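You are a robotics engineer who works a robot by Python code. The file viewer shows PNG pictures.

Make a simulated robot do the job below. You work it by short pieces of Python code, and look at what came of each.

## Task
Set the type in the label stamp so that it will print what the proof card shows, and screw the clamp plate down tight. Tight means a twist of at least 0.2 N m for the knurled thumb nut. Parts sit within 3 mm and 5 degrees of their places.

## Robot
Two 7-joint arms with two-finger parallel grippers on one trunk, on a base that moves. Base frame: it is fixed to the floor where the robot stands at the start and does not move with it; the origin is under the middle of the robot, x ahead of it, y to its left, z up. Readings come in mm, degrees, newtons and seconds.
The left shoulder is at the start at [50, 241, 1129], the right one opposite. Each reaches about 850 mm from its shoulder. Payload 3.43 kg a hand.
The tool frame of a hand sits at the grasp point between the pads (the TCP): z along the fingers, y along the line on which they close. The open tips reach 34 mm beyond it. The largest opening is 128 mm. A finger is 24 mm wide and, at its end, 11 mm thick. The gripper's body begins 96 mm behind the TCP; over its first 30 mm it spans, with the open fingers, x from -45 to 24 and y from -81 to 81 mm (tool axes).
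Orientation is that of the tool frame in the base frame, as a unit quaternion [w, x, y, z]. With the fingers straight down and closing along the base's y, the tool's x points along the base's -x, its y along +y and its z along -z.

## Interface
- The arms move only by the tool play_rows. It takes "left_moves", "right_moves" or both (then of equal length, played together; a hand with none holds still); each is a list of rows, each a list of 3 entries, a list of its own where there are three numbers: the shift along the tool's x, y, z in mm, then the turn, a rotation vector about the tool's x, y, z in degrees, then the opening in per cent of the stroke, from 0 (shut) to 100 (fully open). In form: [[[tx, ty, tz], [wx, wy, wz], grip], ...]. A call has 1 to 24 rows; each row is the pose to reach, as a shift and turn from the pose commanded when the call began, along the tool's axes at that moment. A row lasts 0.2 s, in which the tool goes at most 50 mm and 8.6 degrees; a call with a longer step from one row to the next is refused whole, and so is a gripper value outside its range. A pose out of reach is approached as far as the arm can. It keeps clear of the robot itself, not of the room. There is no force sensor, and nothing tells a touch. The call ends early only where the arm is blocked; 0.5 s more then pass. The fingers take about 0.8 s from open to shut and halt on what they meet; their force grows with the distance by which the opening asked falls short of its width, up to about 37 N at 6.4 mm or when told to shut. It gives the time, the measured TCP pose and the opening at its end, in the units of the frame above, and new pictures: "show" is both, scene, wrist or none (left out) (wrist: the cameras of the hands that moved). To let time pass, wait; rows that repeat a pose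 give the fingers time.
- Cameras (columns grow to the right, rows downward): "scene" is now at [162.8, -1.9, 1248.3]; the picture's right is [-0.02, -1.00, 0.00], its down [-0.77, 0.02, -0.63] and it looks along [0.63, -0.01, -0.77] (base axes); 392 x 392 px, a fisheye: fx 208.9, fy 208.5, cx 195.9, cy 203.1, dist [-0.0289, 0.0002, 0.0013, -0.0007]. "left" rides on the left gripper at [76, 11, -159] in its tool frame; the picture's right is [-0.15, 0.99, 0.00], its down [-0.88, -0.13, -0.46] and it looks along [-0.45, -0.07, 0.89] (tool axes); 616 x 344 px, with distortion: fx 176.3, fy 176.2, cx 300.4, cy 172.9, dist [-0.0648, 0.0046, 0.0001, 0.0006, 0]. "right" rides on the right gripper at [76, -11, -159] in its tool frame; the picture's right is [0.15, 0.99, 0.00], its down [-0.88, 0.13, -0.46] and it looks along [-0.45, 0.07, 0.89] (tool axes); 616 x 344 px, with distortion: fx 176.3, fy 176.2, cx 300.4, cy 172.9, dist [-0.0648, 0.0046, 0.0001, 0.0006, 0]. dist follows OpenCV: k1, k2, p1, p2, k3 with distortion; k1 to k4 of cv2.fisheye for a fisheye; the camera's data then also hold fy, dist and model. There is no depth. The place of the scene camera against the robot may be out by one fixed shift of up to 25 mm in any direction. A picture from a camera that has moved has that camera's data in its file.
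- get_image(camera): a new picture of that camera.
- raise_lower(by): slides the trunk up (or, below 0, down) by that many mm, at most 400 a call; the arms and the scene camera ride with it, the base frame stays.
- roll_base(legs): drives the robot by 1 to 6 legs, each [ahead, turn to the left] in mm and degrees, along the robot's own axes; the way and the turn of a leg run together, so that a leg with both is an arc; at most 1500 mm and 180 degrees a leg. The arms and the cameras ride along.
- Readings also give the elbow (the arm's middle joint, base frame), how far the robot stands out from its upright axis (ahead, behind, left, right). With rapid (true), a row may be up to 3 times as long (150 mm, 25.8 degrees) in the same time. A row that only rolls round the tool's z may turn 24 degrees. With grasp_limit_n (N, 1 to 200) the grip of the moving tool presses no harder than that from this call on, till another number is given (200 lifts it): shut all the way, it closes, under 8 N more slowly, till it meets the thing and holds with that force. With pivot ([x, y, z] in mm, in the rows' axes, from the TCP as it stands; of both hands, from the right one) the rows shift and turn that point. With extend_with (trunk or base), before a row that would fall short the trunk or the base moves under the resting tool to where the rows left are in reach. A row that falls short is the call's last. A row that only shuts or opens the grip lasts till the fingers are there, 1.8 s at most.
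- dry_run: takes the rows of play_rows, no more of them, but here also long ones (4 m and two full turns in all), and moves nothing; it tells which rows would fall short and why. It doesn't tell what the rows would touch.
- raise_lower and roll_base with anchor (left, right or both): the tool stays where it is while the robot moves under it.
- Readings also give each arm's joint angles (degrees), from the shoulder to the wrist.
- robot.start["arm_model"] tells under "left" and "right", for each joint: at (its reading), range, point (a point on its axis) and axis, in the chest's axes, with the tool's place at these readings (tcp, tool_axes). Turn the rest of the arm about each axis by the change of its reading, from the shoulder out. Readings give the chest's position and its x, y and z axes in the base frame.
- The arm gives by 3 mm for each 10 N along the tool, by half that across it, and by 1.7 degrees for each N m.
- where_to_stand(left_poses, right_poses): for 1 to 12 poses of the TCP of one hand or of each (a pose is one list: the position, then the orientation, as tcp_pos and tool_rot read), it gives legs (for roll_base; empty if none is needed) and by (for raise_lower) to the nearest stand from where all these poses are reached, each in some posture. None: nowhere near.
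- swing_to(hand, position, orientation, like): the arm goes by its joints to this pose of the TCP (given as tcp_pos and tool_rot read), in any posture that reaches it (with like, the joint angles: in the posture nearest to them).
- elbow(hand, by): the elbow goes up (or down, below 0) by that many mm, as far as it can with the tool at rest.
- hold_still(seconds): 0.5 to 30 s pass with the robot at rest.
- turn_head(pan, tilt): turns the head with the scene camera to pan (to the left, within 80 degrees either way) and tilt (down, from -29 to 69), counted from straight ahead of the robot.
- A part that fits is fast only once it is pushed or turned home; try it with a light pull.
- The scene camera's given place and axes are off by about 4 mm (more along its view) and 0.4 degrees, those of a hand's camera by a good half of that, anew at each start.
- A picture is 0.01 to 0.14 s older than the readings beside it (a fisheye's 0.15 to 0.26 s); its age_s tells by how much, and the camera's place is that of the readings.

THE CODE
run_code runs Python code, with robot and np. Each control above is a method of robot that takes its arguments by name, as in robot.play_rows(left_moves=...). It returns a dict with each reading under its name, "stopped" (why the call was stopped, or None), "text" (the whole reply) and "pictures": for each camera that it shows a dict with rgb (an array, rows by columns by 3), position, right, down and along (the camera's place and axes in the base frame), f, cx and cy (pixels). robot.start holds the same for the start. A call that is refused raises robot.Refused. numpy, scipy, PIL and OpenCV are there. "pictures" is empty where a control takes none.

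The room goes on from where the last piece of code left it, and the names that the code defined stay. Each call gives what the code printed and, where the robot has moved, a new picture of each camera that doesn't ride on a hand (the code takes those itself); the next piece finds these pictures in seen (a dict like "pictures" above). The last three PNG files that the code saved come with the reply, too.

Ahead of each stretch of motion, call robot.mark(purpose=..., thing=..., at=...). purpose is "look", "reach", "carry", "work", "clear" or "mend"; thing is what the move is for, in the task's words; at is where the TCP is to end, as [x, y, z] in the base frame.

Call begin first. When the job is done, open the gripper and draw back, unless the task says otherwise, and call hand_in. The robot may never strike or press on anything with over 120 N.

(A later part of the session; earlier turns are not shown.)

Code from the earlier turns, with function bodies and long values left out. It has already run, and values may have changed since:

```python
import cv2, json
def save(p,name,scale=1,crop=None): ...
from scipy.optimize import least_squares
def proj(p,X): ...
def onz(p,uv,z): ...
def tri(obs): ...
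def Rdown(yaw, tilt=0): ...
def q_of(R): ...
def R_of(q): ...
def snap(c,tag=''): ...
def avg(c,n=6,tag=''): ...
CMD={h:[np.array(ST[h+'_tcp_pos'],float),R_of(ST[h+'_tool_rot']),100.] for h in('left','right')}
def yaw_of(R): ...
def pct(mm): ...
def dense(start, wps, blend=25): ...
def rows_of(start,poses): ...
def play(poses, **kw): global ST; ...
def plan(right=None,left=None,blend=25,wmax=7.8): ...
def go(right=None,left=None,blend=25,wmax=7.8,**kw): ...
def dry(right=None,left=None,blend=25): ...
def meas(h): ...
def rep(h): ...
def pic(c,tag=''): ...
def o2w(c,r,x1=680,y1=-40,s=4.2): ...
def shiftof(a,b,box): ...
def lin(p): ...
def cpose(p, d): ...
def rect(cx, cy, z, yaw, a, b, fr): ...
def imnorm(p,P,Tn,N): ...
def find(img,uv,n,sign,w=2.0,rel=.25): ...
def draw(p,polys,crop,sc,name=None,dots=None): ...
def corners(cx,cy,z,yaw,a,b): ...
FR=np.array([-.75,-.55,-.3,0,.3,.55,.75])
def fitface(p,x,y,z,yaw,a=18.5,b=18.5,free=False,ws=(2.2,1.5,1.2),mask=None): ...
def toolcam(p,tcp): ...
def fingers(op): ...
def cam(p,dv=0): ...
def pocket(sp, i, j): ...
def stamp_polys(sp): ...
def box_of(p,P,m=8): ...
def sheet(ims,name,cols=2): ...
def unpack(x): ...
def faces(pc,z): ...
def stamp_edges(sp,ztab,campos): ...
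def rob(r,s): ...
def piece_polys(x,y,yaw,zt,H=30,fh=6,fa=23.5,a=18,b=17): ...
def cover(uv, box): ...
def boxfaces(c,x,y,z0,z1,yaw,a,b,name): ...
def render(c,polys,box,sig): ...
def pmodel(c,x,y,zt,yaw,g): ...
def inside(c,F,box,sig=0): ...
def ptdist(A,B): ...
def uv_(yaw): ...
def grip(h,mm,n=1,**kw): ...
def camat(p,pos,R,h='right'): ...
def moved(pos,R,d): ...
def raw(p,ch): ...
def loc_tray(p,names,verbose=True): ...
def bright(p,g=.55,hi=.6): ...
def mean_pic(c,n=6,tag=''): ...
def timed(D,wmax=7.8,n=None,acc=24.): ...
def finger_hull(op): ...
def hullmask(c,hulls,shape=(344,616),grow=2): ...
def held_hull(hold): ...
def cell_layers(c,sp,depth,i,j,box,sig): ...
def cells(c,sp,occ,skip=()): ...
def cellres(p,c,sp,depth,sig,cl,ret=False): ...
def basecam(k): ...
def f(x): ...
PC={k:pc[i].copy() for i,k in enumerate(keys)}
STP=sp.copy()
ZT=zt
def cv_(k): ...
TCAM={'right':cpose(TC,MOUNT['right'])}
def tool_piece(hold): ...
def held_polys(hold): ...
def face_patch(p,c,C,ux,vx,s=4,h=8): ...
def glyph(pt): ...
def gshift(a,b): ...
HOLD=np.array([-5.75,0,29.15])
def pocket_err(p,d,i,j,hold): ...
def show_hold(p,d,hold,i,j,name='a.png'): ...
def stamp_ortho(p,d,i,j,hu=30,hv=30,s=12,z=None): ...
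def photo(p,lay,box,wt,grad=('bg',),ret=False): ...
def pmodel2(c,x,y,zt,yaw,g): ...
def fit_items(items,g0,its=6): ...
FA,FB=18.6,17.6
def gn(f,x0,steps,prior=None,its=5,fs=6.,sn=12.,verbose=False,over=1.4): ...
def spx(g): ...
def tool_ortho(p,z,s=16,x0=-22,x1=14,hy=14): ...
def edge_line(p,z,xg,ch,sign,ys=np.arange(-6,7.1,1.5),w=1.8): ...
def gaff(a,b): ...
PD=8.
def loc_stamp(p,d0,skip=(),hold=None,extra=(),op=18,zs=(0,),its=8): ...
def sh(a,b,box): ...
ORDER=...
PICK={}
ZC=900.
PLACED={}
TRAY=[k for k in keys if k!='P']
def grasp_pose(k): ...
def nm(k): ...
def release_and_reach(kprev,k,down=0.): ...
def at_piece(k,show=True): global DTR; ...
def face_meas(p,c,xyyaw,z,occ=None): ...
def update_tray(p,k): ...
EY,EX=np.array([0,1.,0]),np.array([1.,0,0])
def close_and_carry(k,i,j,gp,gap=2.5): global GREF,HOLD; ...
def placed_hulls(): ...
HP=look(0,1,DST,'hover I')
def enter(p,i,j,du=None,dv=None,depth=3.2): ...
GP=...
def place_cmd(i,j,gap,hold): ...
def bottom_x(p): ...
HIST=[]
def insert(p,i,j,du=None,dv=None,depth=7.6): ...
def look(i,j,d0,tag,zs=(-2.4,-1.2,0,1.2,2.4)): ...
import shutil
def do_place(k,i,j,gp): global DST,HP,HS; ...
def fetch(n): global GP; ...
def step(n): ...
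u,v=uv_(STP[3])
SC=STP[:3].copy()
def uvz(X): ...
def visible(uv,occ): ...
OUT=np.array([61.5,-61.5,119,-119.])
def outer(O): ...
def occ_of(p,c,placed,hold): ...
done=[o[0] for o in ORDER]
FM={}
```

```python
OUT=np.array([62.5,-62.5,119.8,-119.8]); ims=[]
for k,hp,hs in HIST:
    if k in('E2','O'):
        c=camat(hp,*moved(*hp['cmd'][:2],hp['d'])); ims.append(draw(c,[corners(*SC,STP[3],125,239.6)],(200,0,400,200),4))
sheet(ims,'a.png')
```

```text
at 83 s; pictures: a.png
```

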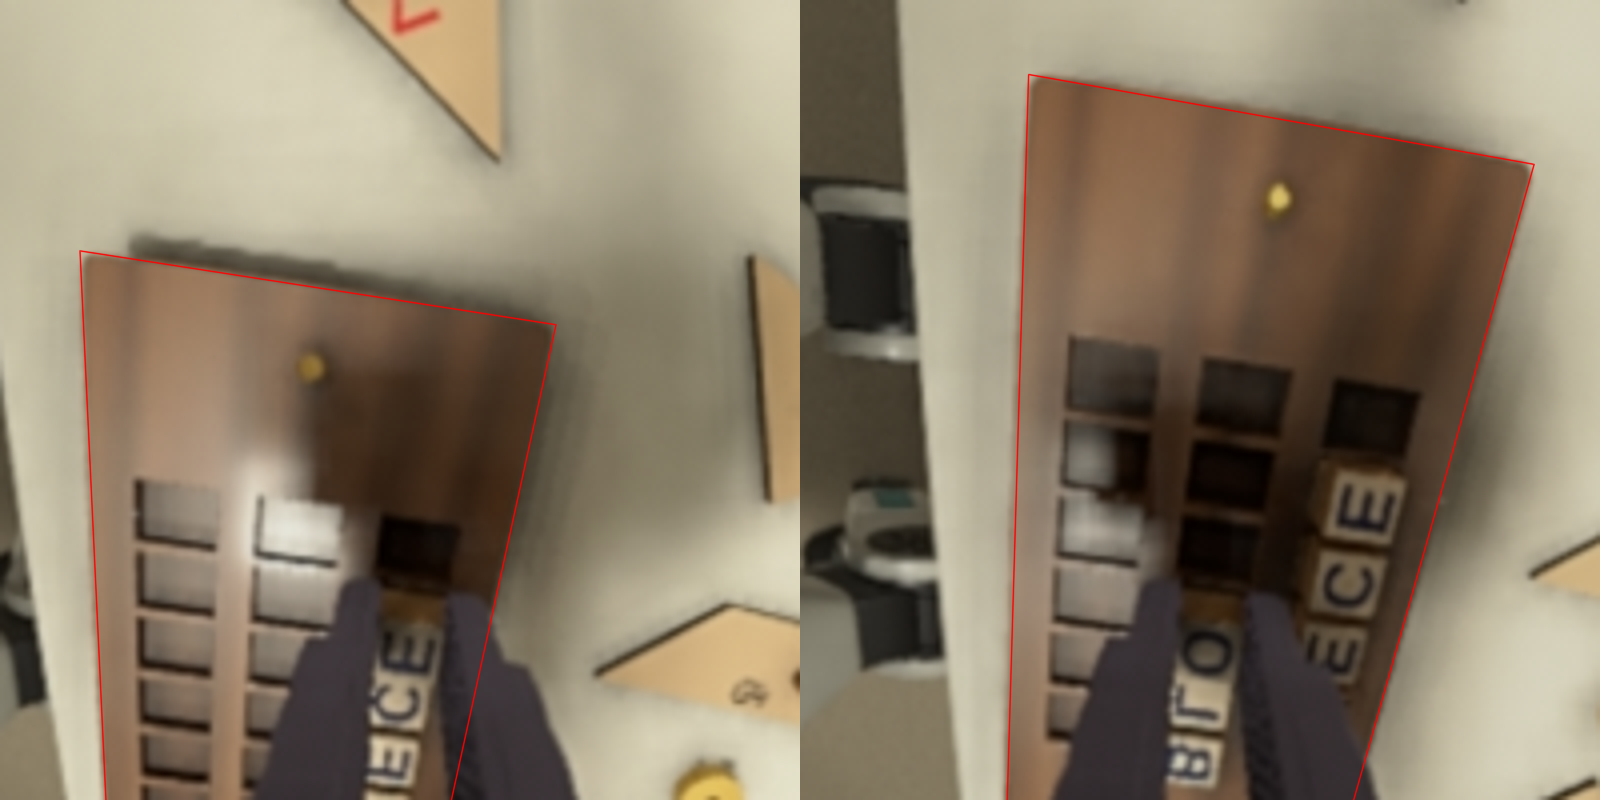

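```python
def woodch(p): Lp=lin(p); return np.clip(Lp[...,0]-Lp[...,1],-.01,1)
def blob(p,uv0,r=4.5):
    Lp=lin(p); Y=np.clip((Lp[...,1]-Lp[...,2])-.55*(Lp[...,0]-Lp[...,1]),0,1); uv=np.array(uv0,float)
    for it in range(5):
        x0,y0=np.round(uv).astype(int); 
        if y0<8 or x0<8: return None
        yy,xx=np.mgrid[y0-7:y0+8,x0-7:x0+8]; a=Y[y0-7:y0+8,x0-7:x0+8]*(np.hypot(xx-uv[0],yy-uv[1])<r+1.5); a=np.clip(a-.35*a.max(),0,None)
        if a.sum()<=0: return None
        uv=np.array([(a*xx).sum(),(a*yy).sum()])/a.sum()
    return uv
obs=[];EO=[[],[],[],[]]
for k,hp,hs in HIST:
    pl=[(i,j) for _,i,j in ORDER[:done.index(k)]]
    for p in(hp,hs):
        c=camat(p,*moved(*p['cmd'][:2],p['d'])); o1,o2=occ_of(p,c,pl,p['hold'])
        P,Tn,N,side=outer(OUT); uv,n=imnorm(c,P,Tn,N); q,ok,g=find(woodch(p),uv,n,-1,2.5,.15); ok&=visible(uv,o2)
        X=uvz(onz(c,q,SC[2])); out=[]
        for s in range(4):
            m=ok&(side==s); val=X[m,0 if s<2 else 1]
            out.append('%7.2f(%2d,%.2f)'%(np.median(val),m.sum(),val.std()) if m.sum()>3 else '   -')
        b=blob(p,proj(c,[SC+v*100+[0,0,12]])[0])
        if b is not None: obs.append((c,b))
        print(k,*out,b)
X,e=tri(obs); print(uvz(X).round(2),np.array(e).tolist())
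```

```text
E1   62.42(13,0.44)  -63.42(24,0.31)  120.15(14,0.16)    - [280.63347758  39.69687101]
E1   62.50(14,0.77)  -63.47(24,0.24)  120.39(14,0.23)    - [279.76361487  38.69914808]
C1   62.73(11,0.51)  -63.53(22,0.29)  119.47(14,0.40)    - [279.39950393  67.91166677]
C1   62.90(11,0.43)  -63.55(21,0.21)  119.52(14,0.38)    - [277.16554408  67.33754449]
E2   63.17( 8,0.37)  -63.37(19,0.40)  119.46(14,0.21)    - [277.34045544  91.30908257]
E2   62.97( 8,0.79)  -63.36(18,0.39)  119.39(14,0.25)    - [276.21087121  91.30522385]
B   63.51(21,0.78)  -63.70(25,0.53)    -    - None
B   63.20(18,0.95)  -63.43(25,0.55)    -    - None
L   63.89(19,0.56)  -63.73(27,0.44)  121.08( 6,0.11)    - [324.16964846  22.11988614]
L   63.42(19,1.00)  -63.51(25,0.49)    -    - [325.27461121  18.43605793]
O   64.09(18,0.84)  -63.68(23,0.55)  120.69(14,0.36)    - [319.27523893  49.06862331]
O   63.62(18,0.70)  -63.51(23,0.51)  120.53(14,0.14)    - [319.93685857  46.41316188]
[[  0.31 100.04  11.47]] [[0.2, -0.3], [0.4, -0.2], [0.3, -0.2], [0.2, -0.1], [-0.7, 0.1], [-0.7, -0.1], [0.1, 0.6], [0.3, 0.3], [-0.2, 0.2], [0.0, -0.1]]
at 83 s; pictures: none, as the robot has not moved
```

```python
STUDL=X.copy(); ZF=824.6
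PF={k:np.r_[(pocket(STP,*PLACED[k])+u*np.mean([m[1][0] for m in FM[k]])+v*np.mean([m[1][1] for m in FM[k]]))[:2],STP[3]+np.mean([m[2] for m in FM[k]])*.6] for k in FM}; PFN={k:len(FM[k]) for k in FM}
def loc2(p,d0,placed,hold,zs=(0,),usecells=True,op=18,verbose=False,hulls=None):
    pos,R=p['cmd'][:2]; d=np.array(d0,float); p.pop('lin',None); p['wl']=116/(cv2.GaussianBlur(lin(p).mean(2),(0,0),2)+.004)**.55
    C=lambda x:camat(p,*moved(pos,R,x[:6]))
    def edges(d,w):
        c=C(d); o1,o2=occ_of(p,c,list(placed.values()),hold); E=[]
        shadow=uvz(c['position'])[0,1]>78
        P,Tn,N,side=outer(OUT-[0,0,.35*shadow,0]); uv,n=imnorm(c,P,Tn,N); q,ok,g=find(lin(p)[...,2]**.7,uv,n,1,w,.15)
        if shadow: q2,ok2,_=find(woodch(p),uv,n,-1,w,.15); m=side==2; q[m]=q2[m]; ok[m]=ok2[m]
        ok&=visible(uv,o2)&(side<3); E.append((P[ok],q[ok],n[ok],np.where(side[ok]==2,.7,.55)))
        for k,(i,j) in placed.items():
            x=PF.get(k,np.r_[pocket(STP,i,j)[:2],STP[3]]); P,Tn,N=rect(x[0],x[1],ZF,x[2],FA,FB,FR); uv,n=imnorm(c,P,Tn,N); q,ok,g=find(raw(p,2),uv,n,-1,min(w,1.8),.15); ok&=visible(uv,o1)
            if ok.sum()>=22: E.append((P[ok],q[ok],n[ok],np.full(ok.sum(),.8 if k in PF else 1.3)))
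        b=blob(p,proj(c,[STUDL])[0])
        if b is not None and np.linalg.norm(b-proj(c,[STUDL])[0])<4: E.append((np.array([STUDL]*2),np.array([b,b]),np.eye(2),np.full(2,.35)))
        return [np.concatenate([e[i] for e in E]) for i in range(4)],o2
    def eres(x,E): return rob(((proj(C(x),E[0])-E[1])*E[2]).sum(1),.5)/E[3]
    pri=np.r_[3,3,3,.1,.1,.4]; mu=np.r_[d0[:3],-.1,.05,0]
    for w in(3.5,2,1.5):
        E,o2=edges(d,w); d=least_squares(lambda x:np.r_[((proj(C(x),E[0])-E[1])*E[2]).sum(1)/E[3],(x-mu)/pri],d,loss='soft_l1').x
    de=d.copy(); cl=cells(C(d),STP,o2,list(placed.values())) if usecells else []
    if cl:
        steps=np.array([.05,.05,.1,.02,.02,.03]); F=lambda x:cellres(p,C(x),STP,PD,.68,cl)
        for it in range(6):
            r0=F(d); J=np.stack([(F(d+e)-r0)/s for e,s in zip(np.diag(steps),steps)],1); w=1/(1+(r0/6)**2)/20**2
            r1=eres(d,E); J1=np.stack([(eres(d+e,E)-r1)/s for e,s in zip(np.diag(steps),steps)],1)
            dx=-np.linalg.solve(J.T@(J*w[:,None])+J1.T@J1+np.diag(1/pri**2),J.T@(r0*w)+J1.T@r1+(d-mu)/pri**2); d=d+dx*1.3
            if np.abs(dx/steps).max()<.3: break
    return d,de,len(cl),len(E[0]),float(((proj(C(d),E[0])-E[1])*E[2]).sum(1).std())
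for k,hp,hs in HIST:
    n=done.index(k); pl={kk:(i,j) for kk,i,j in ORDER[:n]}; _,i,j=ORDER[n]
    for p in(hp,hs):
        d,de,nc,ne,sd=loc2(p,np.r_[0,1,-1,0,0,0],pl,p['hold']); f=lambda x:(lambda e:np.round([e@u,e@v,e[2]],2))(pocket_err(p,x,i,j,p['hold']))
        print(k,'cells only',f(p['d']),'edges only',f(de),'both',f(d),nc,ne,round(sd,2))
```

```text
E1 cells only [-0.28  0.66 -0.52] edges only [-0.27  0.58 -0.76] both [-0.3   0.62 -0.8 ] 12 54 0.17
E1 cells only [-0.21  0.06  6.13] edges only [-0.22  0.13  6.03] both [-0.23  0.08  6.13] 12 53 0.23
C1 cells only [ 0.55  0.09 -3.33] edges only [ 0.46  0.12 -3.46] both [ 0.53  0.1  -3.23] 10 49 0.34
C1 cells only [-0.41 -0.43  7.25] edges only [-0.55 -0.27  6.96] both [-0.46 -0.44  7.21] 9 48 0.3
E2 cells only [-0.24 -0.25 -3.24] edges only [-0.24 -0.22 -3.44] both [-0.25 -0.22 -3.2 ] 7 43 0.21
E2 cells only [-0.02  0.38  8.01] edges only [-0.16  0.33  7.55] both [-0.08  0.33  7.92] 6 42 0.27
B cells only [ 0.48 -0.01 -4.43] edges only [ 0.34 -0.02 -4.  ] both [ 0.45 -0.03 -4.26] 11 159 0.17
B cells only [-0.24 -0.1   7.65] edges only [-0.44 -0.04  7.63] both [-0.31 -0.08  7.61] 11 151 0.18
L cells only [-0.1   0.15 -4.78] edges only [-0.22  0.33 -3.44] both [-0.1   0.24 -4.1 ] 9 138 0.17
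L cells only [-0.41 -0.41  8.33] edges only [-0.46 -0.23  8.69] both [-0.39 -0.35  8.43] 9 128 0.22
O cells only [ 0.39 -0.36 -3.63] edges only [ 0.12 -0.28 -2.66] both [ 0.32 -0.29 -3.07] 7 111 0.21
O cells only [-0.4   0.09  7.97] edges only [-0.59  0.07  8.28] both [-0.47  0.09  8.07] 7 105 0.17
at 83 s; pictures: none, as the robot has not moved
```

```python
def look(i,j,d0,tag,zs=None):
    p=mean_pic('right',4,tag); best=None
    for z in((0,) if zs is None else (0,4)):
        r_=loc2(p,np.array(d0)+[0,0,z,0,0,0],PLACED,HOLD)
        if best is None or r_[4]<best[4]-.03: best=r_
        if best[4]<.3: break
    d,de,nc,ne,sd=best
    g=glyph(face_patch(p,TCAM['right'],HOLD,EY,EX))
    try: gs=gshift(GREF,g); p['gs']=gs[0] if gs[1]>.85 else np.zeros(2)
    except Exception as ex: gs=None
    e=pocket_err(p,d,i,j,HOLD); e2=pocket_err(p,de,i,j,HOLD); print(tag,'d',d.round(2),'rms %.2f'%sd,'cells',nc,'edges',ne,'glyph',gs,'| to go u,v,z',np.round([e@u,e@v,e[2]],2),np.round([e2@u,e2@v,e2[2]],2))
    p['d']=d; p['e']=e; p['sd']=sd; p['hold']=HOLD.copy(); show_hold(p,d,HOLD,i,j)
    c=camat(p,*moved(*p['cmd'][:2],d)); o1=occ_of(p,c,[],HOLD)[0]
    for k,(a,b) in PLACED.items():
        r_=face_meas(p,c,np.r_[pocket(STP,a,b)[:2],STP[3]],ZF,o1)
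        if r_ is not None and sd<.35: n=PFN.get(k,0); PF[k]=(PF.get(k,r_)*n+r_)/(n+1); PFN[k]=n+1
    return p
def loc_tray(p,names,verbose=True):
    pos,R=p['cmd'][:2]; mu=np.r_[.1,.8,-.5,0,0,0]; d=mu.copy(); img=raw(p,2); pc=np.array([PC[k] for k in names]); P,Tn,N=faces(pc,ZT)
    occ=hullmask(TCAM['right'],finger_hull(p['tcp'][2]),grow=1)
    for w in(2.8,1.6,1.2):
        c=camat(p,*moved(pos,R,d)); uv,n=imnorm(c,P,Tn,N); q,ok,g=find(img,uv,n,-1,w,.15); ok&=visible(uv,occ); ok=ok.reshape(len(names),-1); ok&=(ok.mean(1)>.7)[:,None]; used=[k for k,o_ in zip(names,ok) if o_.any()]; ok=ok.ravel()
        def f(d): return np.r_[rob(((proj(camat(p,*moved(pos,R,d[:6])),P)-q)*n).sum(1)[ok]+d[6],.4)/.25*.4,(d[:6]-mu)/[2,2,.6,.15,.15,.3],d[6]/.1]
        o=least_squares(f,np.r_[d,0]); d=o.x[:6]
    e=(((proj(camat(p,*moved(pos,R,d)),P)-q)*n).sum(1)+o.x[6])
    if verbose: print('tray loc',d.round(2),used,'rms',e[ok].std().round(2))
    return d
def at_piece(k,show=True):
    p=mean_pic('right',5,'at '+k); d=loc_tray(p,list(TRAY)); pos,R=moved(*p['cmd'][:2],d)
    hold=R.inv().apply(np.r_[PC[k][:2],ZT]-pos); print(k,'in tool',hold.round(2),'turn',round((PC[k][2]-90-yaw_of(R)+180)%360-180,2))
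    tc=dict(TCAM['right'],rgb=bright(p,.75,.8)['rgb']); draw(tc,held_polys(hold)[:1],(255,110,355,195),6,'a.png')
    p['d']=d; p['hold']=hold; return p
DTR=np.array([.1,.8,-.5,0,0,0]); DST=np.array([0,1,-.6,-.1,.05,.1])
step(8)
```

```text
right t 86.6 pos [516.  -78.9 833.8] err [ 0.3 -0.3 -2.2] yaw -78.7 roterr [ 0.    0.   -0.44] open 27.8 q [85.7, 43.1, -97.8, 118.8, -98.1, 82.2, -15.3] chest [118.4, 10.2, 1135.1]
tray loc [ 0.67 -0.23 -0.87  0.    0.04  0.01] ['1', 'G2'] rms 0.22
G2 in tool [-2.38 -0.33 22.7 ] turn -0.01
right t 89.8 pos [444.3  59.1 858.2] err [ 0.2  1.2 -1. ] yaw -82.1 roterr [-0.02  0.32  0.25] open 17.7 q [89.2, 15.7, -96.1, 113.6, -93.0, 84.3, 9.9] chest [118.5, 10.2, 1130.7]
hover G2 d [ 0.29  1.69 -1.03 -0.17  0.13  0.29] rms 0.26 cells 9 edges 238 glyph (array([-0.09,  0.3 ], dtype=float32), 0.975) | to go u,v,z [-0.36 -0.72 -2.88] [-0.39 -0.63 -2.99]
bottom edge 8.55
shift u,v -0.21 -0.7
right t 91.4 pos [443.7  58.5 847.7] err [-0.3  1.4 -0.6] yaw -82.6 roterr [ 0.08  0.09 -0.23] open 17.7 q [88.6, 15.6, -97.9, 113.6, -94.4, 82.8, 10.5] chest [117.3, 8.6, 1131.8]
seat d [ 0.31  1.7   0.43 -0.16  0.08  0.  ] rms 0.21 cells 9 edges 235 glyph (array([-0.09,  0.32], dtype=float32), 0.977) | to go u,v,z [-0.19 -0.03  6.54] [-0.16 -0.06  6.36]
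('G2', 2, 0) seated
at 91 s; pictures: scene, b.png, c.png, a.png
```

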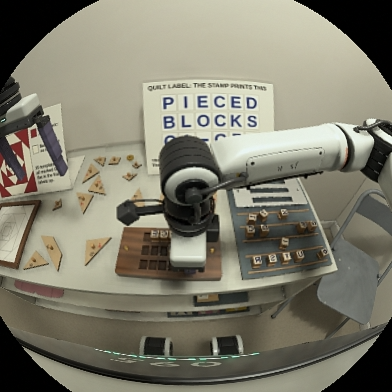

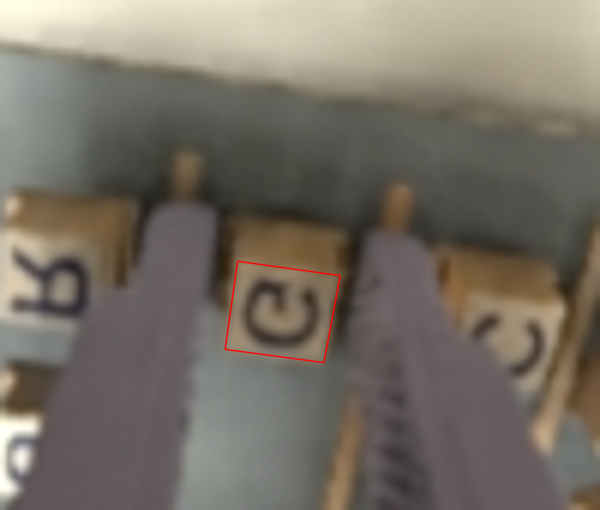

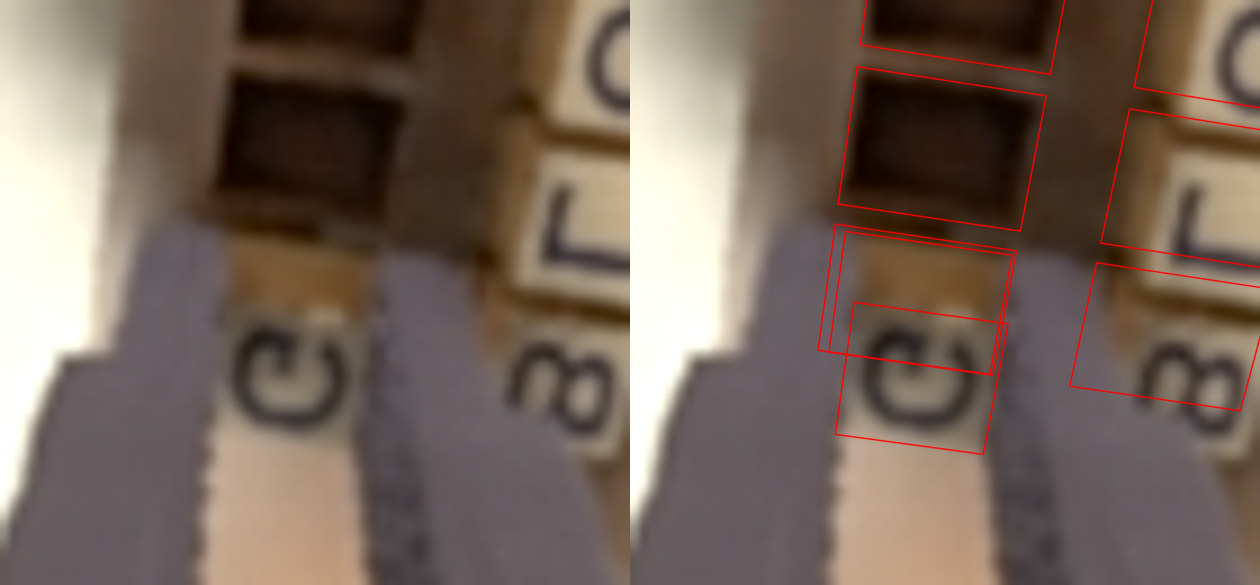

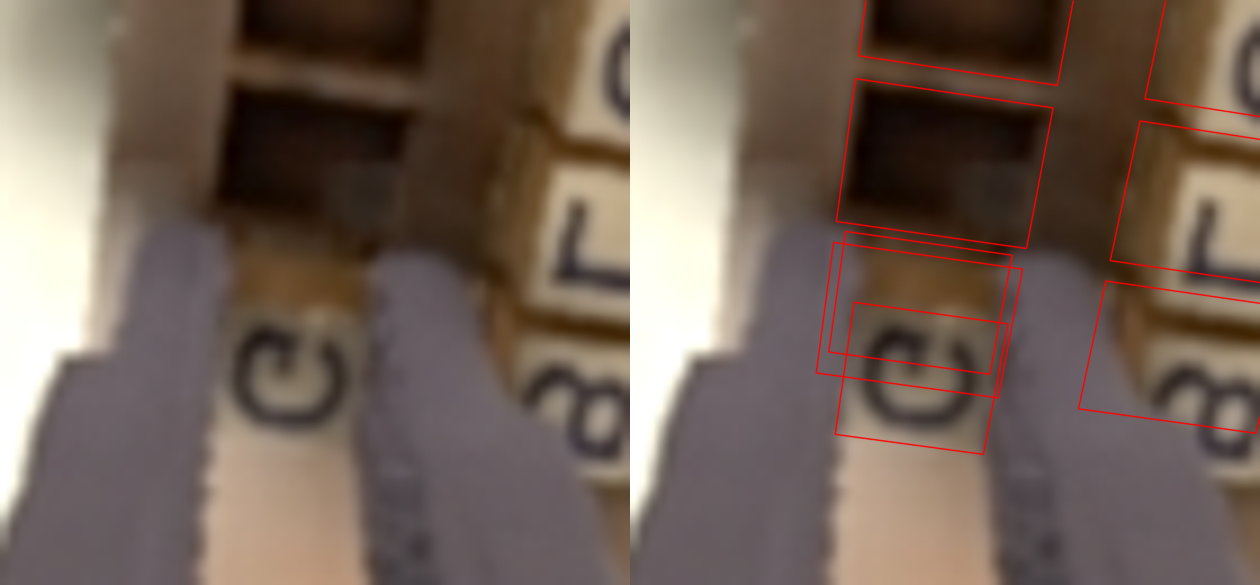

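```python
_dense=dense
def dense(start,wps,blend=25):
    D=_dense(start,wps,blend); n=len(wps)
    return [(p,R,wps[min(k//200,n-1)][2],V) for k,(p,R,g,V) in enumerate(D)]
def release_and_reach(kprev,k,stop=0.):
    c0=CMD['right']
    robot.mark(purpose='clear',thing=nm(kprev),at=c0[0].round(1).tolist())
    o=PICK[k][0]; grip('right',o if o<=24 else 23); c0=CMD['right']
    p,Rg=grasp_pose(k); op=pct(o)
    robot.mark(purpose='reach',thing=nm(k),at=p.round(1).tolist())
    w=[(c0[0]+[0,0,20],c0[1],c0[2],20),(np.r_[c0[0][:2],ZC-8],c0[1],c0[2]),(np.r_[p[:2],ZC-15],Rg,op),(p+[0,0,18],Rg,op,24)]+([] if stop else [(p,Rg,op,12)])
    return go(w)
def fetch(n,stop=False):
    global GP
    k,i,j=ORDER[n-1]; k2=ORDER[n][0]; release_and_reach(k,k2,stop); PLACED[k]=(i,j); rep('right'); GP=at_piece(k2); update_tray(GP,k2); shutil.copy('a.png','b.png')
    h=GP['hold']; return abs(h[1])<2 and abs(h[0]+PICK[k2][1])<2 and abs(h[2]-23-18*stop)<3
print(PC['1'],PC['7'],PC['D'],PC['C2'])
p,Rg=grasp_pose('1'); c0=CMD['right']; print(dry([(np.r_[c0[0][:2],ZC-8],c0[1],c0[2]),(np.r_[p[:2],ZC-15],Rg,20),(p,Rg,20)]))
print(fetch(9,True)); save(GP,'c.png',5,(200,0,420,210))
```

```text
[594.41401475 -78.90820172  86.25999293] [ 611.3625941  -109.636403     41.12741926] [ 565.23644387 -110.19403933   11.68579521] [557.75382098 -72.90589763  11.90625872]
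(14, 'every row is in reach')
right t 95.5 pos [589.4 -78.  852. ] err [-0.4  1.4 -2. ] yaw -4.1 roterr [-0.34  0.13 -0.39] open 23.9 q [88.7, 39.8, -96.5, 103.3, -92.7, 83.4, -102.6] chest [117.2, 9.6, 1133.8]
tray loc [-0.72  0.26 -0.09 -0.    0.15 -0.2 ] ['1', 'K', 'C2', 'D', 'F', 'G1', '-', 'R', 'S', 'T', 'U', 'hex'] rms 0.2
1 in tool [-5.39  0.62 41.46] turn 0.2
True
at 96 s; pictures: scene, a.png, b.png, c.png
```

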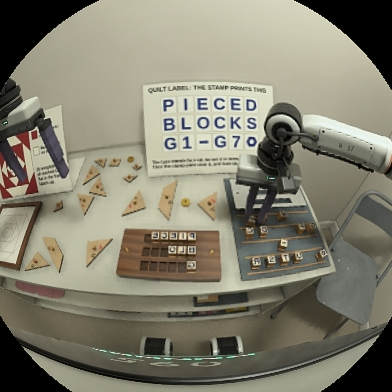

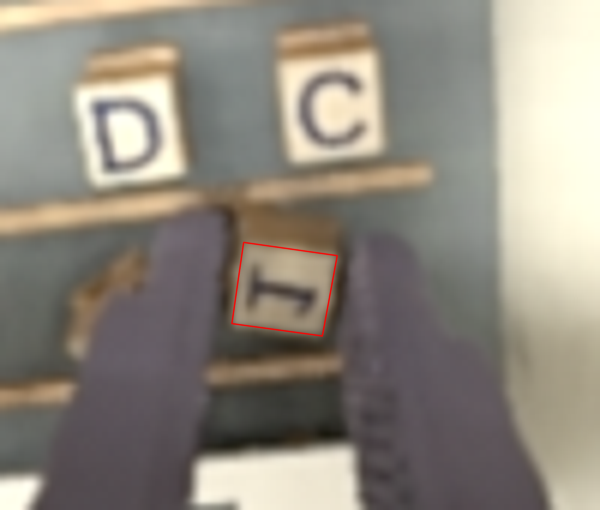

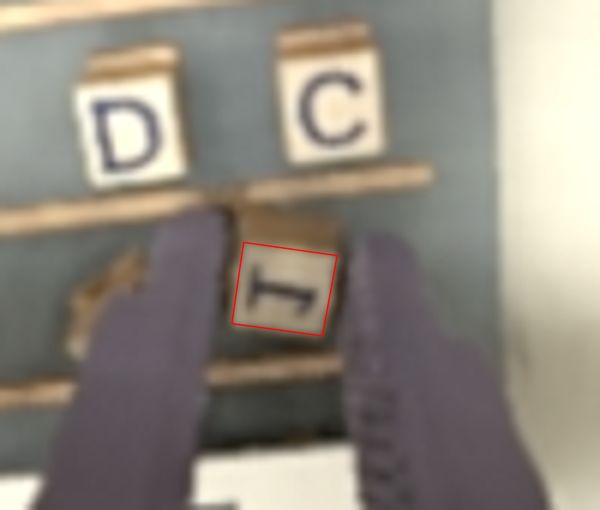

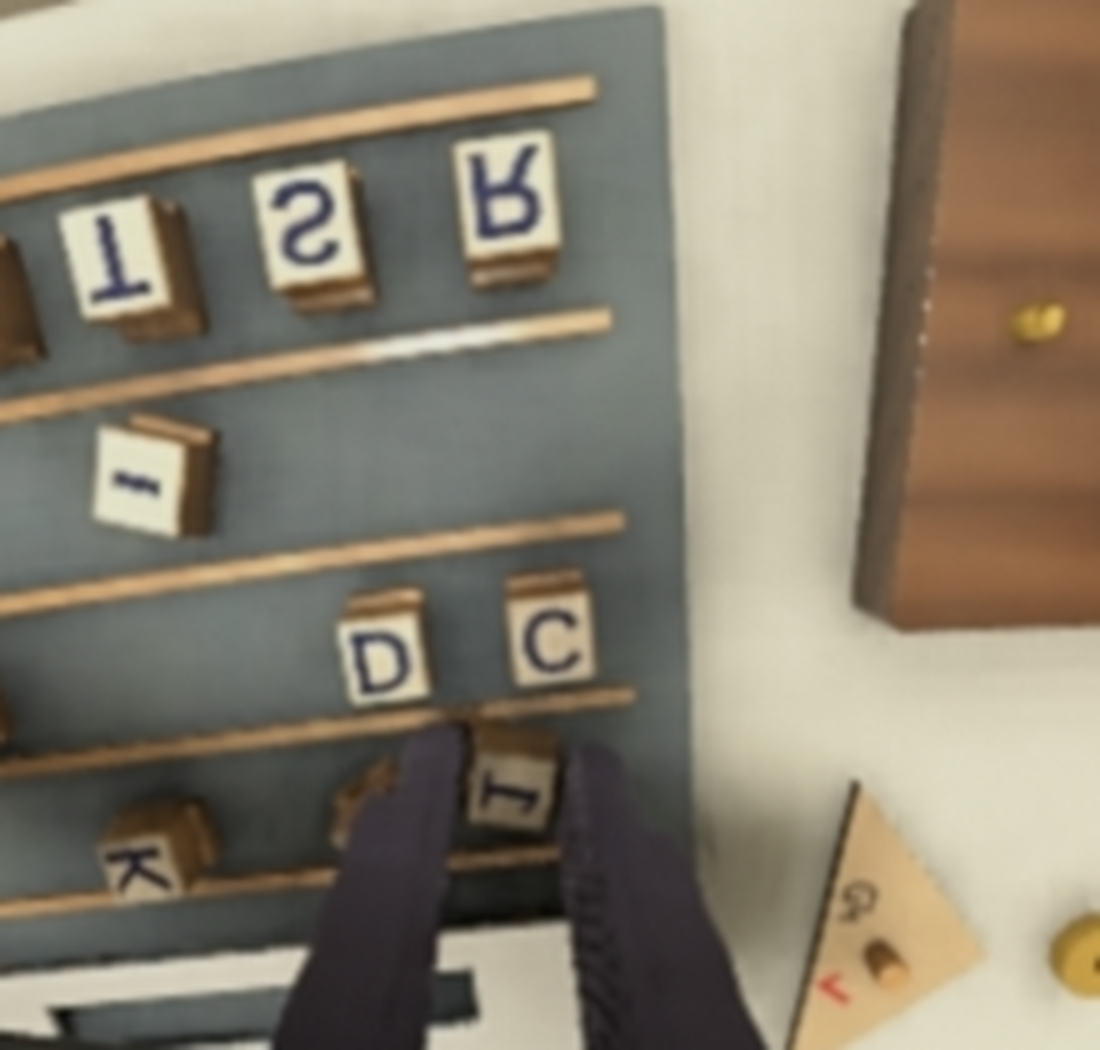

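```python
def descend(k,gp):
    global GP
    c0=CMD['right']; h=gp['hold']; t=c0[0]+c0[1].apply([h[0]+PICK[k][1],h[1],0]); dz=h[2]-23
    play({'right':[(t-[0,0,z],c0[1],c0[2]) for z in(min(3,h[2]-37),dz*.5,dz*.85,dz)]}); rep('right')
    GP=at_piece(k); shutil.copy('a.png','b.png'); h=GP['hold']; return abs(h[1])<2 and abs(h[0]+PICK[k][1])<2 and abs(h[2]-23)<3
if descend('1',GP): print(do_place(*ORDER[9],GP))
```

```text
right t 96.7 pos [590.1 -79.7 834.3] err [-0.7 -0.8 -1.2] yaw -4.1 roterr [-0.34  0.13 -0.39] open 23.9 q [86.8, 39.3, -97.4, 102.3, -94.5, 81.7, -102.9] chest [117.1, 9.6, 1133.7]
tray loc [-0.15  0.31  0.07 -0.    0.12 -0.2 ] ['1', 'K', 'C2', 'D', 'F', 'G1', '-', 'R', 'S', 'T', 'U', 'hex'] rms 0.21
1 in tool [-3.88 -0.1  23.17] turn 0.2
right t 101.3 pos [440.7  80.6 859.4] err [-0.1  0.3 -0.5] yaw -82.6 roterr [ 0.17 -0.15 -0.23] open 17.9 q [90.6, 11.5, -97.1, 110.5, -92.0, 83.1, 11.2] chest [117.1, 8.9, 1129.6]
hover 1 d [ 0.61  0.51 -0.88 -0.07  0.06  0.  ] rms 0.19 cells 8 edges 217 glyph (array([-0.04,  0.48], dtype=float32), 0.961) | to go u,v,z [-0.38  0.74 -3.24] [-0.43  0.72 -3.05]
bottom edge 8.43
shift u,v -0.26 0.66
right t 102.9 pos [440.8  81.  848.3] err [ 0.3  0.1 -0.3] yaw -82.5 roterr [ 0.17 -0.15 -0.07] open 17.9 q [89.5, 11.2, -98.2, 110.1, -93.4, 82.2, 11.3] chest [117.1, 8.9, 1129.6]
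seat d [ 0.64  0.74 -0.88 -0.07  0.06  0.  ] rms 0.19 cells 8 edges 207 glyph (array([-0.03,  0.46], dtype=float32), 0.967) | to go u,v,z [-0.19 -0.14  8.  ] [-0.18 -0.18  8.08]
True
at 103 s; pictures: scene, b.png, c.png, a.png
```

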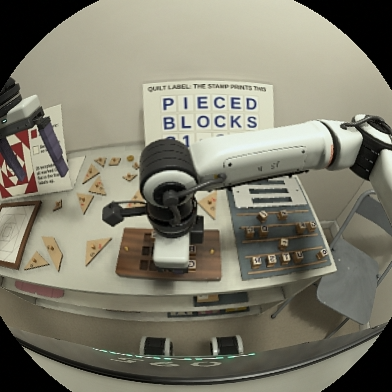

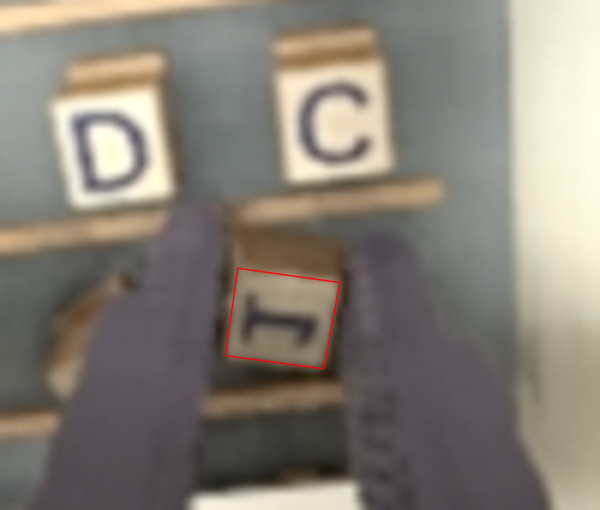

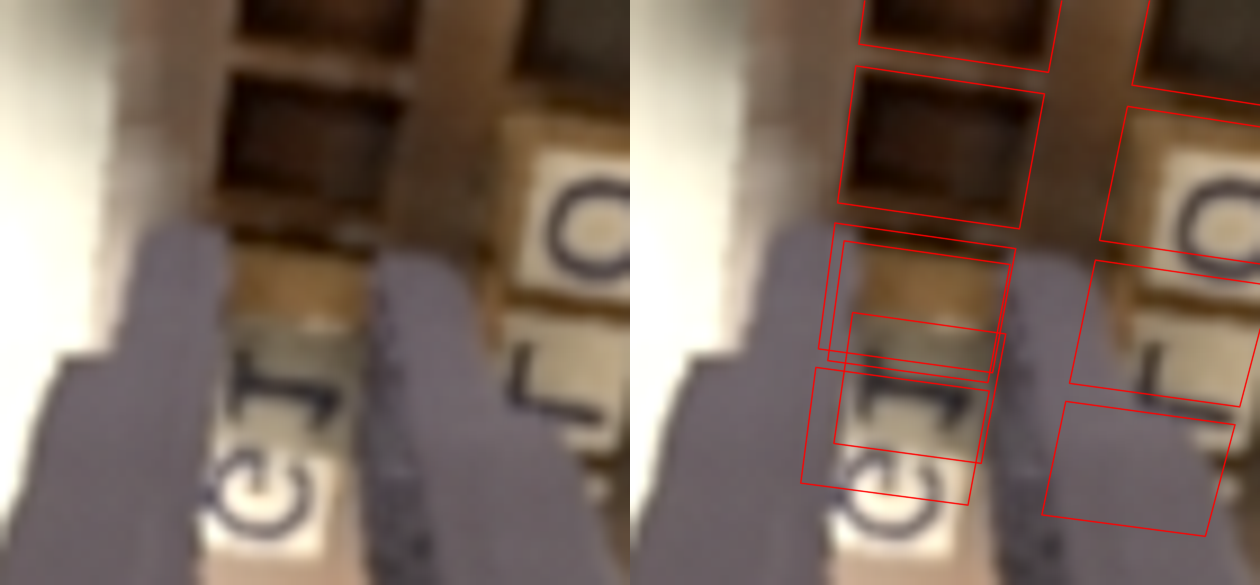

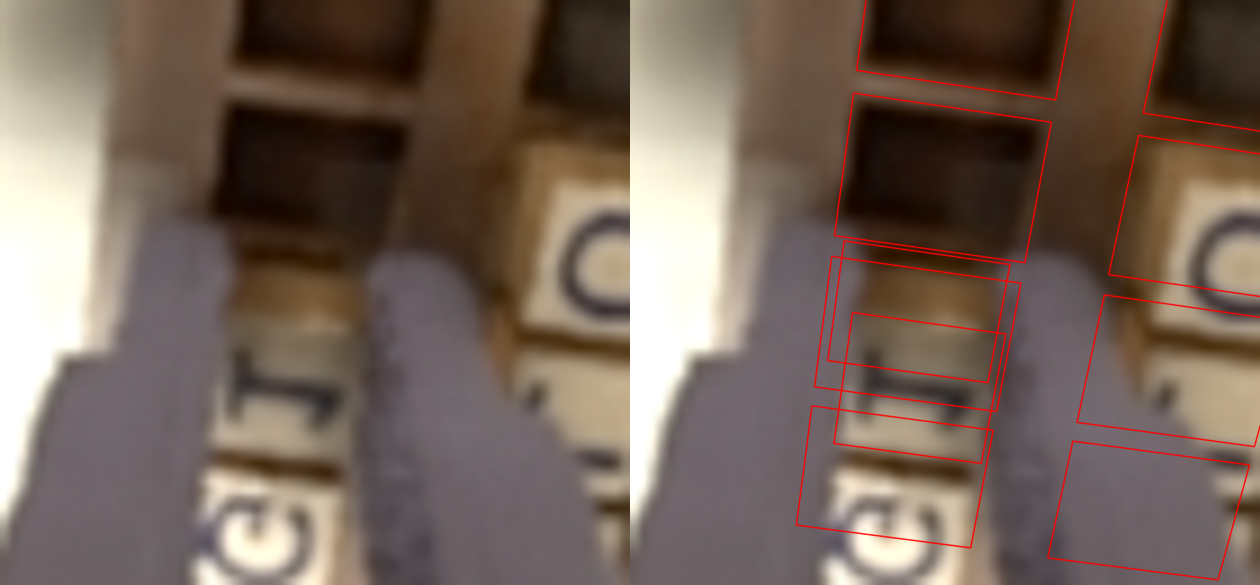

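```python
step(10) and step(11)
```

```text
right t 106.4 pos [ 564.2 -107.1  835.1] err [-0.2  0.5 -0.9] yaw -78.6 roterr [-0.27  0.22 -0.26] open 26.8 q [88.7, 45.8, -99.8, 110.5, -94.5, 80.6, -26.6] chest [118.2, 10.1, 1132.2]
tray loc [ 0.75  0.78 -0.13 -0.    0.03 -0.15] ['C2', 'R', 'S', 'T'] rms 0.19
D in tool [-3.35 -0.61 23.44] turn 0.15
right t 110.3 pos [499.9 174.9 859.1] err [-0.6 -0.2 -1.1] yaw -82.0 roterr [-0.24 -0.1   0.41] open 17.9 q [89.2, -4.9, -96.3, 79.9, -89.8, 83.9, -3.4] chest [117.4, 10.1, 1133.8]
hover D d [-0.16  0.94 -2.58 -0.1   0.05  0.27] rms 0.57 cells 4 edges 38 glyph (array([-0.17, -0.01], dtype=float32), 0.963) | to go u,v,z [ 0.47 -0.2  -1.58] [ 0.56  0.56 -1.69]
bottom edge 8.42
shift u,v 0.66 0.01
right t 112.0 pos [501.  175.  848.9] err [-0.1 -0.2 -1.7] yaw -82.2 roterr [-0.4  -0.11  0.18] open 17.9 q [88.3, -5.1, -97.1, 79.3, -90.4, 83.2, -3.7] chest [117.3, 9.8, 1133.7]
seat d [ 0.03  0.16 -2.32 -0.1   0.04  0.17] rms 0.72 cells 3 edges 38 glyph (array([-0.17,  0.01], dtype=float32), 0.961) | to go u,v,z [-0.27  0.59  7.74] [-0.21  1.61  7.51]
('D', 0, 5) seated
right t 115.3 pos [556.8 -70.  835.2] err [-0.1  0.3 -0.8] yaw -78.1 roterr [-0.16 -0.02  0.17] open 26.7 q [87.9, 39.7, -99.3, 109.4, -95.2, 80.7, -21.9] chest [117.4, 10.0, 1134.5]
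tray loc [ 0.04  0.49 -0.45  0.    0.01  0.04] ['R', 'S'] rms 0.26
C2 in tool [-3.21  0.12 23.12] turn -0.04
right t 118.6 pos [471.3 126.6 859.3] err [ 0.4 -0.9 -1.4] yaw -82.5 roterr [-0.1   0.24 -0.07] open 17.8 q [89.1, 3.9, -96.6, 96.1, -91.6, 83.4, 4.5] chest [117.0, 10.1, 1136.6]
hover C2 d [ 0.79  0.04 -1.3  -0.11  0.09  0.09] rms 0.33 cells 4 edges 108 glyph (array([-0.04, -0.01], dtype=float32), 0.967) | to go u,v,z [-0.57  0.85 -3.72] [-0.55  0.95 -3.41]
bottom edge 8.3
shift u,v -0.45 1.06
right t 120.0 pos [471.  127.2 848.3] err [ 0.7 -1.3 -0.7] yaw -82.5 roterr [-0.16 -0.01 -0.07] open 17.8 q [88.1, 3.4, -97.6, 95.4, -92.5, 82.7, 4.4] chest [116.9, 10.0, 1136.6]
seat d [ 0.75  0.15 -0.49 -0.17  0.1   0.09] rms 0.33 cells 4 edges 100 glyph (array([-0.02, -0.07], dtype=float32), 0.976) | to go u,v,z [-0.08 -0.27  7.19] [-0.06 -0.12  7.71]
('C2', 1, 3) seated
at 120 s; pictures: scene, b.png, c.png, a.png
```

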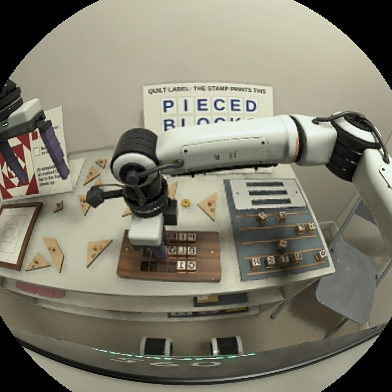

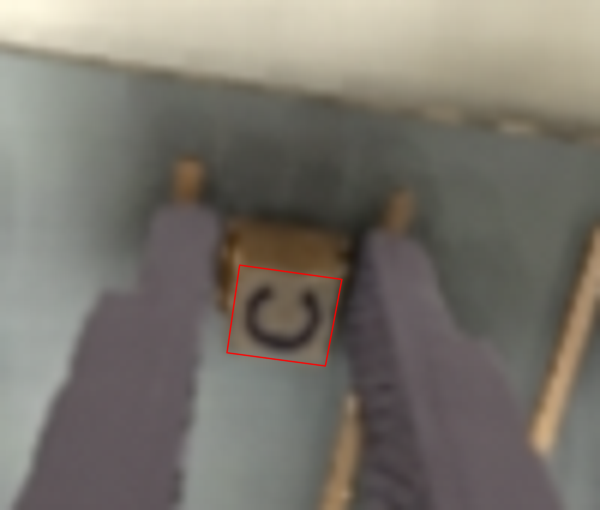

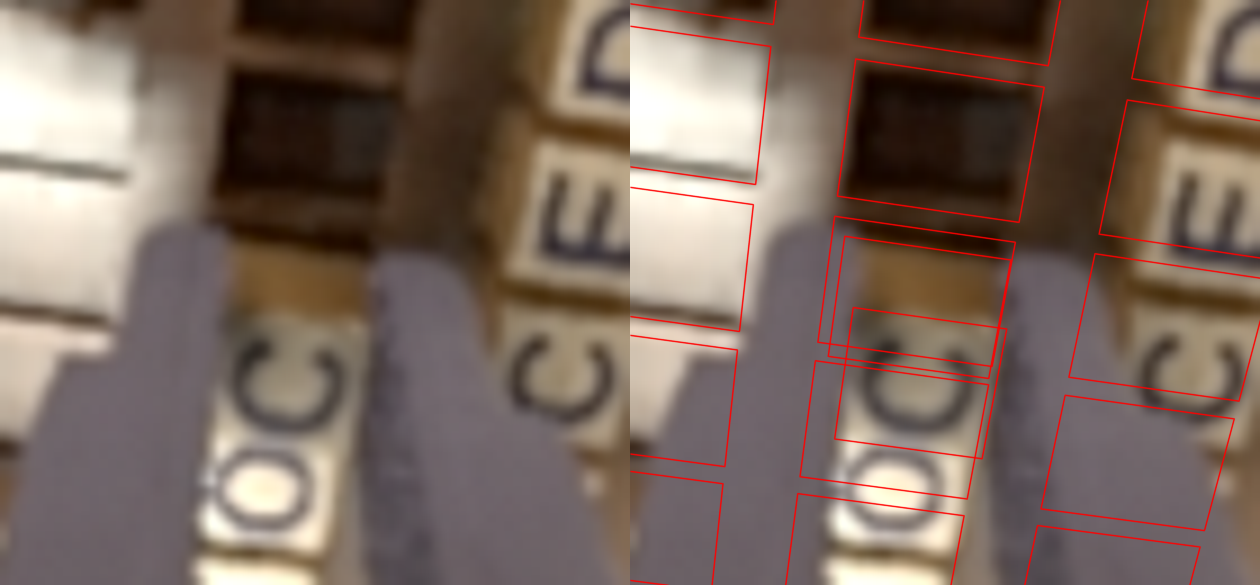

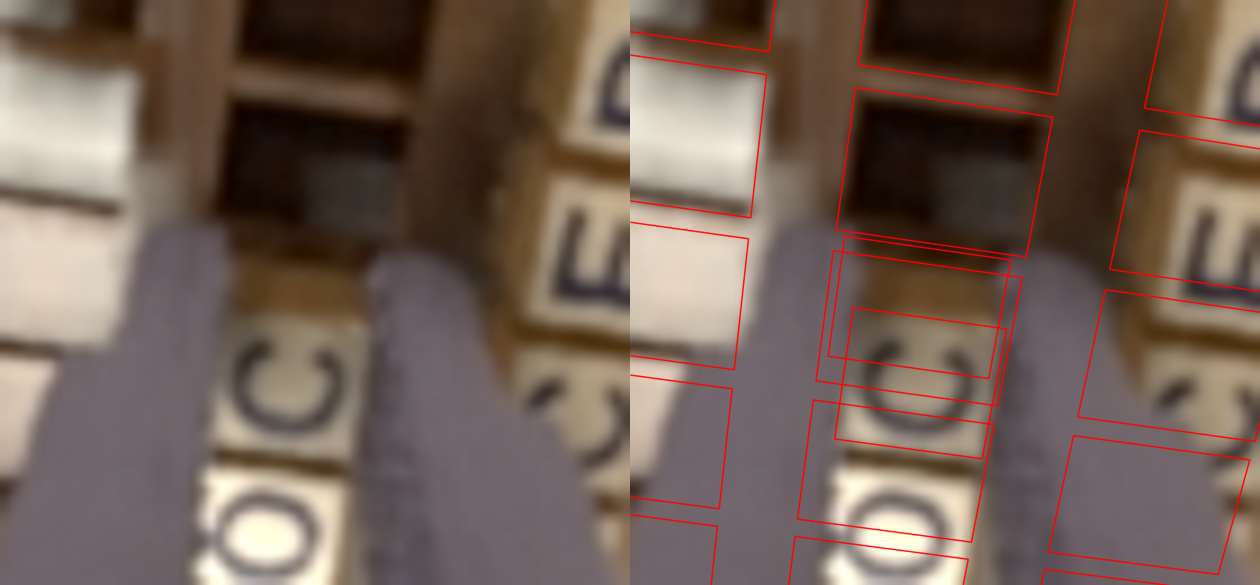

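```python
for k,hp,hs in HIST[-6:]+HIST[1:3]:
    n=done.index(k); pl={kk:(i,j) for kk,i,j in ORDER[:n]}; _,i,j=ORDER[n]
    for p in(hp,hs):
        hs_=[np.vstack([corners(*pocket(STP,a,b)[:2],z,STP[3],20,19) for z in(STP[2],STP[2]+18.5)]) for a,b in pl.values()]
        d=loc_stamp(p,p['d'],skip=list(pl.values()),hold=p['hold'],extra=hs_)[0] if k in('D','C2') else p['d']
        c=camat(p,*moved(*p['cmd'][:2],d)); P,Tn,N,side=outer(OUT); uv,nn=imnorm(c,P,Tn,N); m=side==2
        q,ok,g=find(woodch(p),uv,nn,-1,2.5,.15); a=uvz(onz(c,q,SC[2]))[m&ok,1]
        b=blob(p,proj(c,[STUDL])[0]); e=pocket_err(p,d,i,j,p['hold'])
        print(k,'cam v',uvz(c['position'])[0,1].round(0),'left end',np.median(a).round(2) if len(a) else None,'stud',None if b is None else (b-proj(c,[STUDL])[0]).round(2),np.round([e@u,e@v,e[2]],2))
p=HIST[-2][1]; c=camat(p,*moved(*p['cmd'][:2],p['d'])); draw(c,[corners(*SC,STP[3],125,239.6)]+stamp_polys(STP)[:18],(200,60,400,220),7,'a.png');
```

```text
L cam v 46.0 left end 121.08 stud [-0.08 -0.6 ] [-0.1   0.15 -4.78]
L cam v 47.0 left end 120.85 stud [-0.31 -0.26] [-0.41 -0.41  8.33]
O cam v 67.0 left end 120.69 stud [ 0.19 -0.18] [ 0.39 -0.36 -3.63]
O cam v 67.0 left end 120.53 stud [-0.03  0.12] [-0.4   0.09  7.97]
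G2 cam v 23.0 left end None stud None [-0.36 -0.72 -2.88]
G2 cam v 23.0 left end None stud None [-0.19 -0.03  6.54]
1 cam v 45.0 left end 120.65 stud [0.05 0.03] [-0.38  0.74 -3.24]
1 cam v 46.0 left end 120.63 stud [-0.5   0.08] [-0.19 -0.14  8.  ]
D cam v 131.0 left end 120.08 stud [-0.34  0.24] [ 0.56 -0.16 -1.5 ]
D cam v 130.0 left end 120.34 stud [-0.27 -2.35] [-0.13  0.61  7.97]
C2 cam v 86.0 left end 119.4 stud [-0.65  0.19] [-0.52  0.89 -2.88]
C2 cam v 89.0 left end 120.69 stud [ 0.14 -0.81] [-0.38 -0.97  4.9 ]
C1 cam v 88.0 left end 119.47 stud [-0.34  0.2 ] [ 0.55  0.09 -3.33]
C1 cam v 89.0 left end 119.52 stud [-0.25  0.14] [-0.41 -0.43  7.25]
E2 cam v 110.0 left end 119.46 stud [ 0.7 -0.1] [-0.24 -0.25 -3.24]
E2 cam v 110.0 left end 119.39 stud [0.7  0.11] [-0.02  0.38  8.01]
at 120 s; pictures: a.png
```

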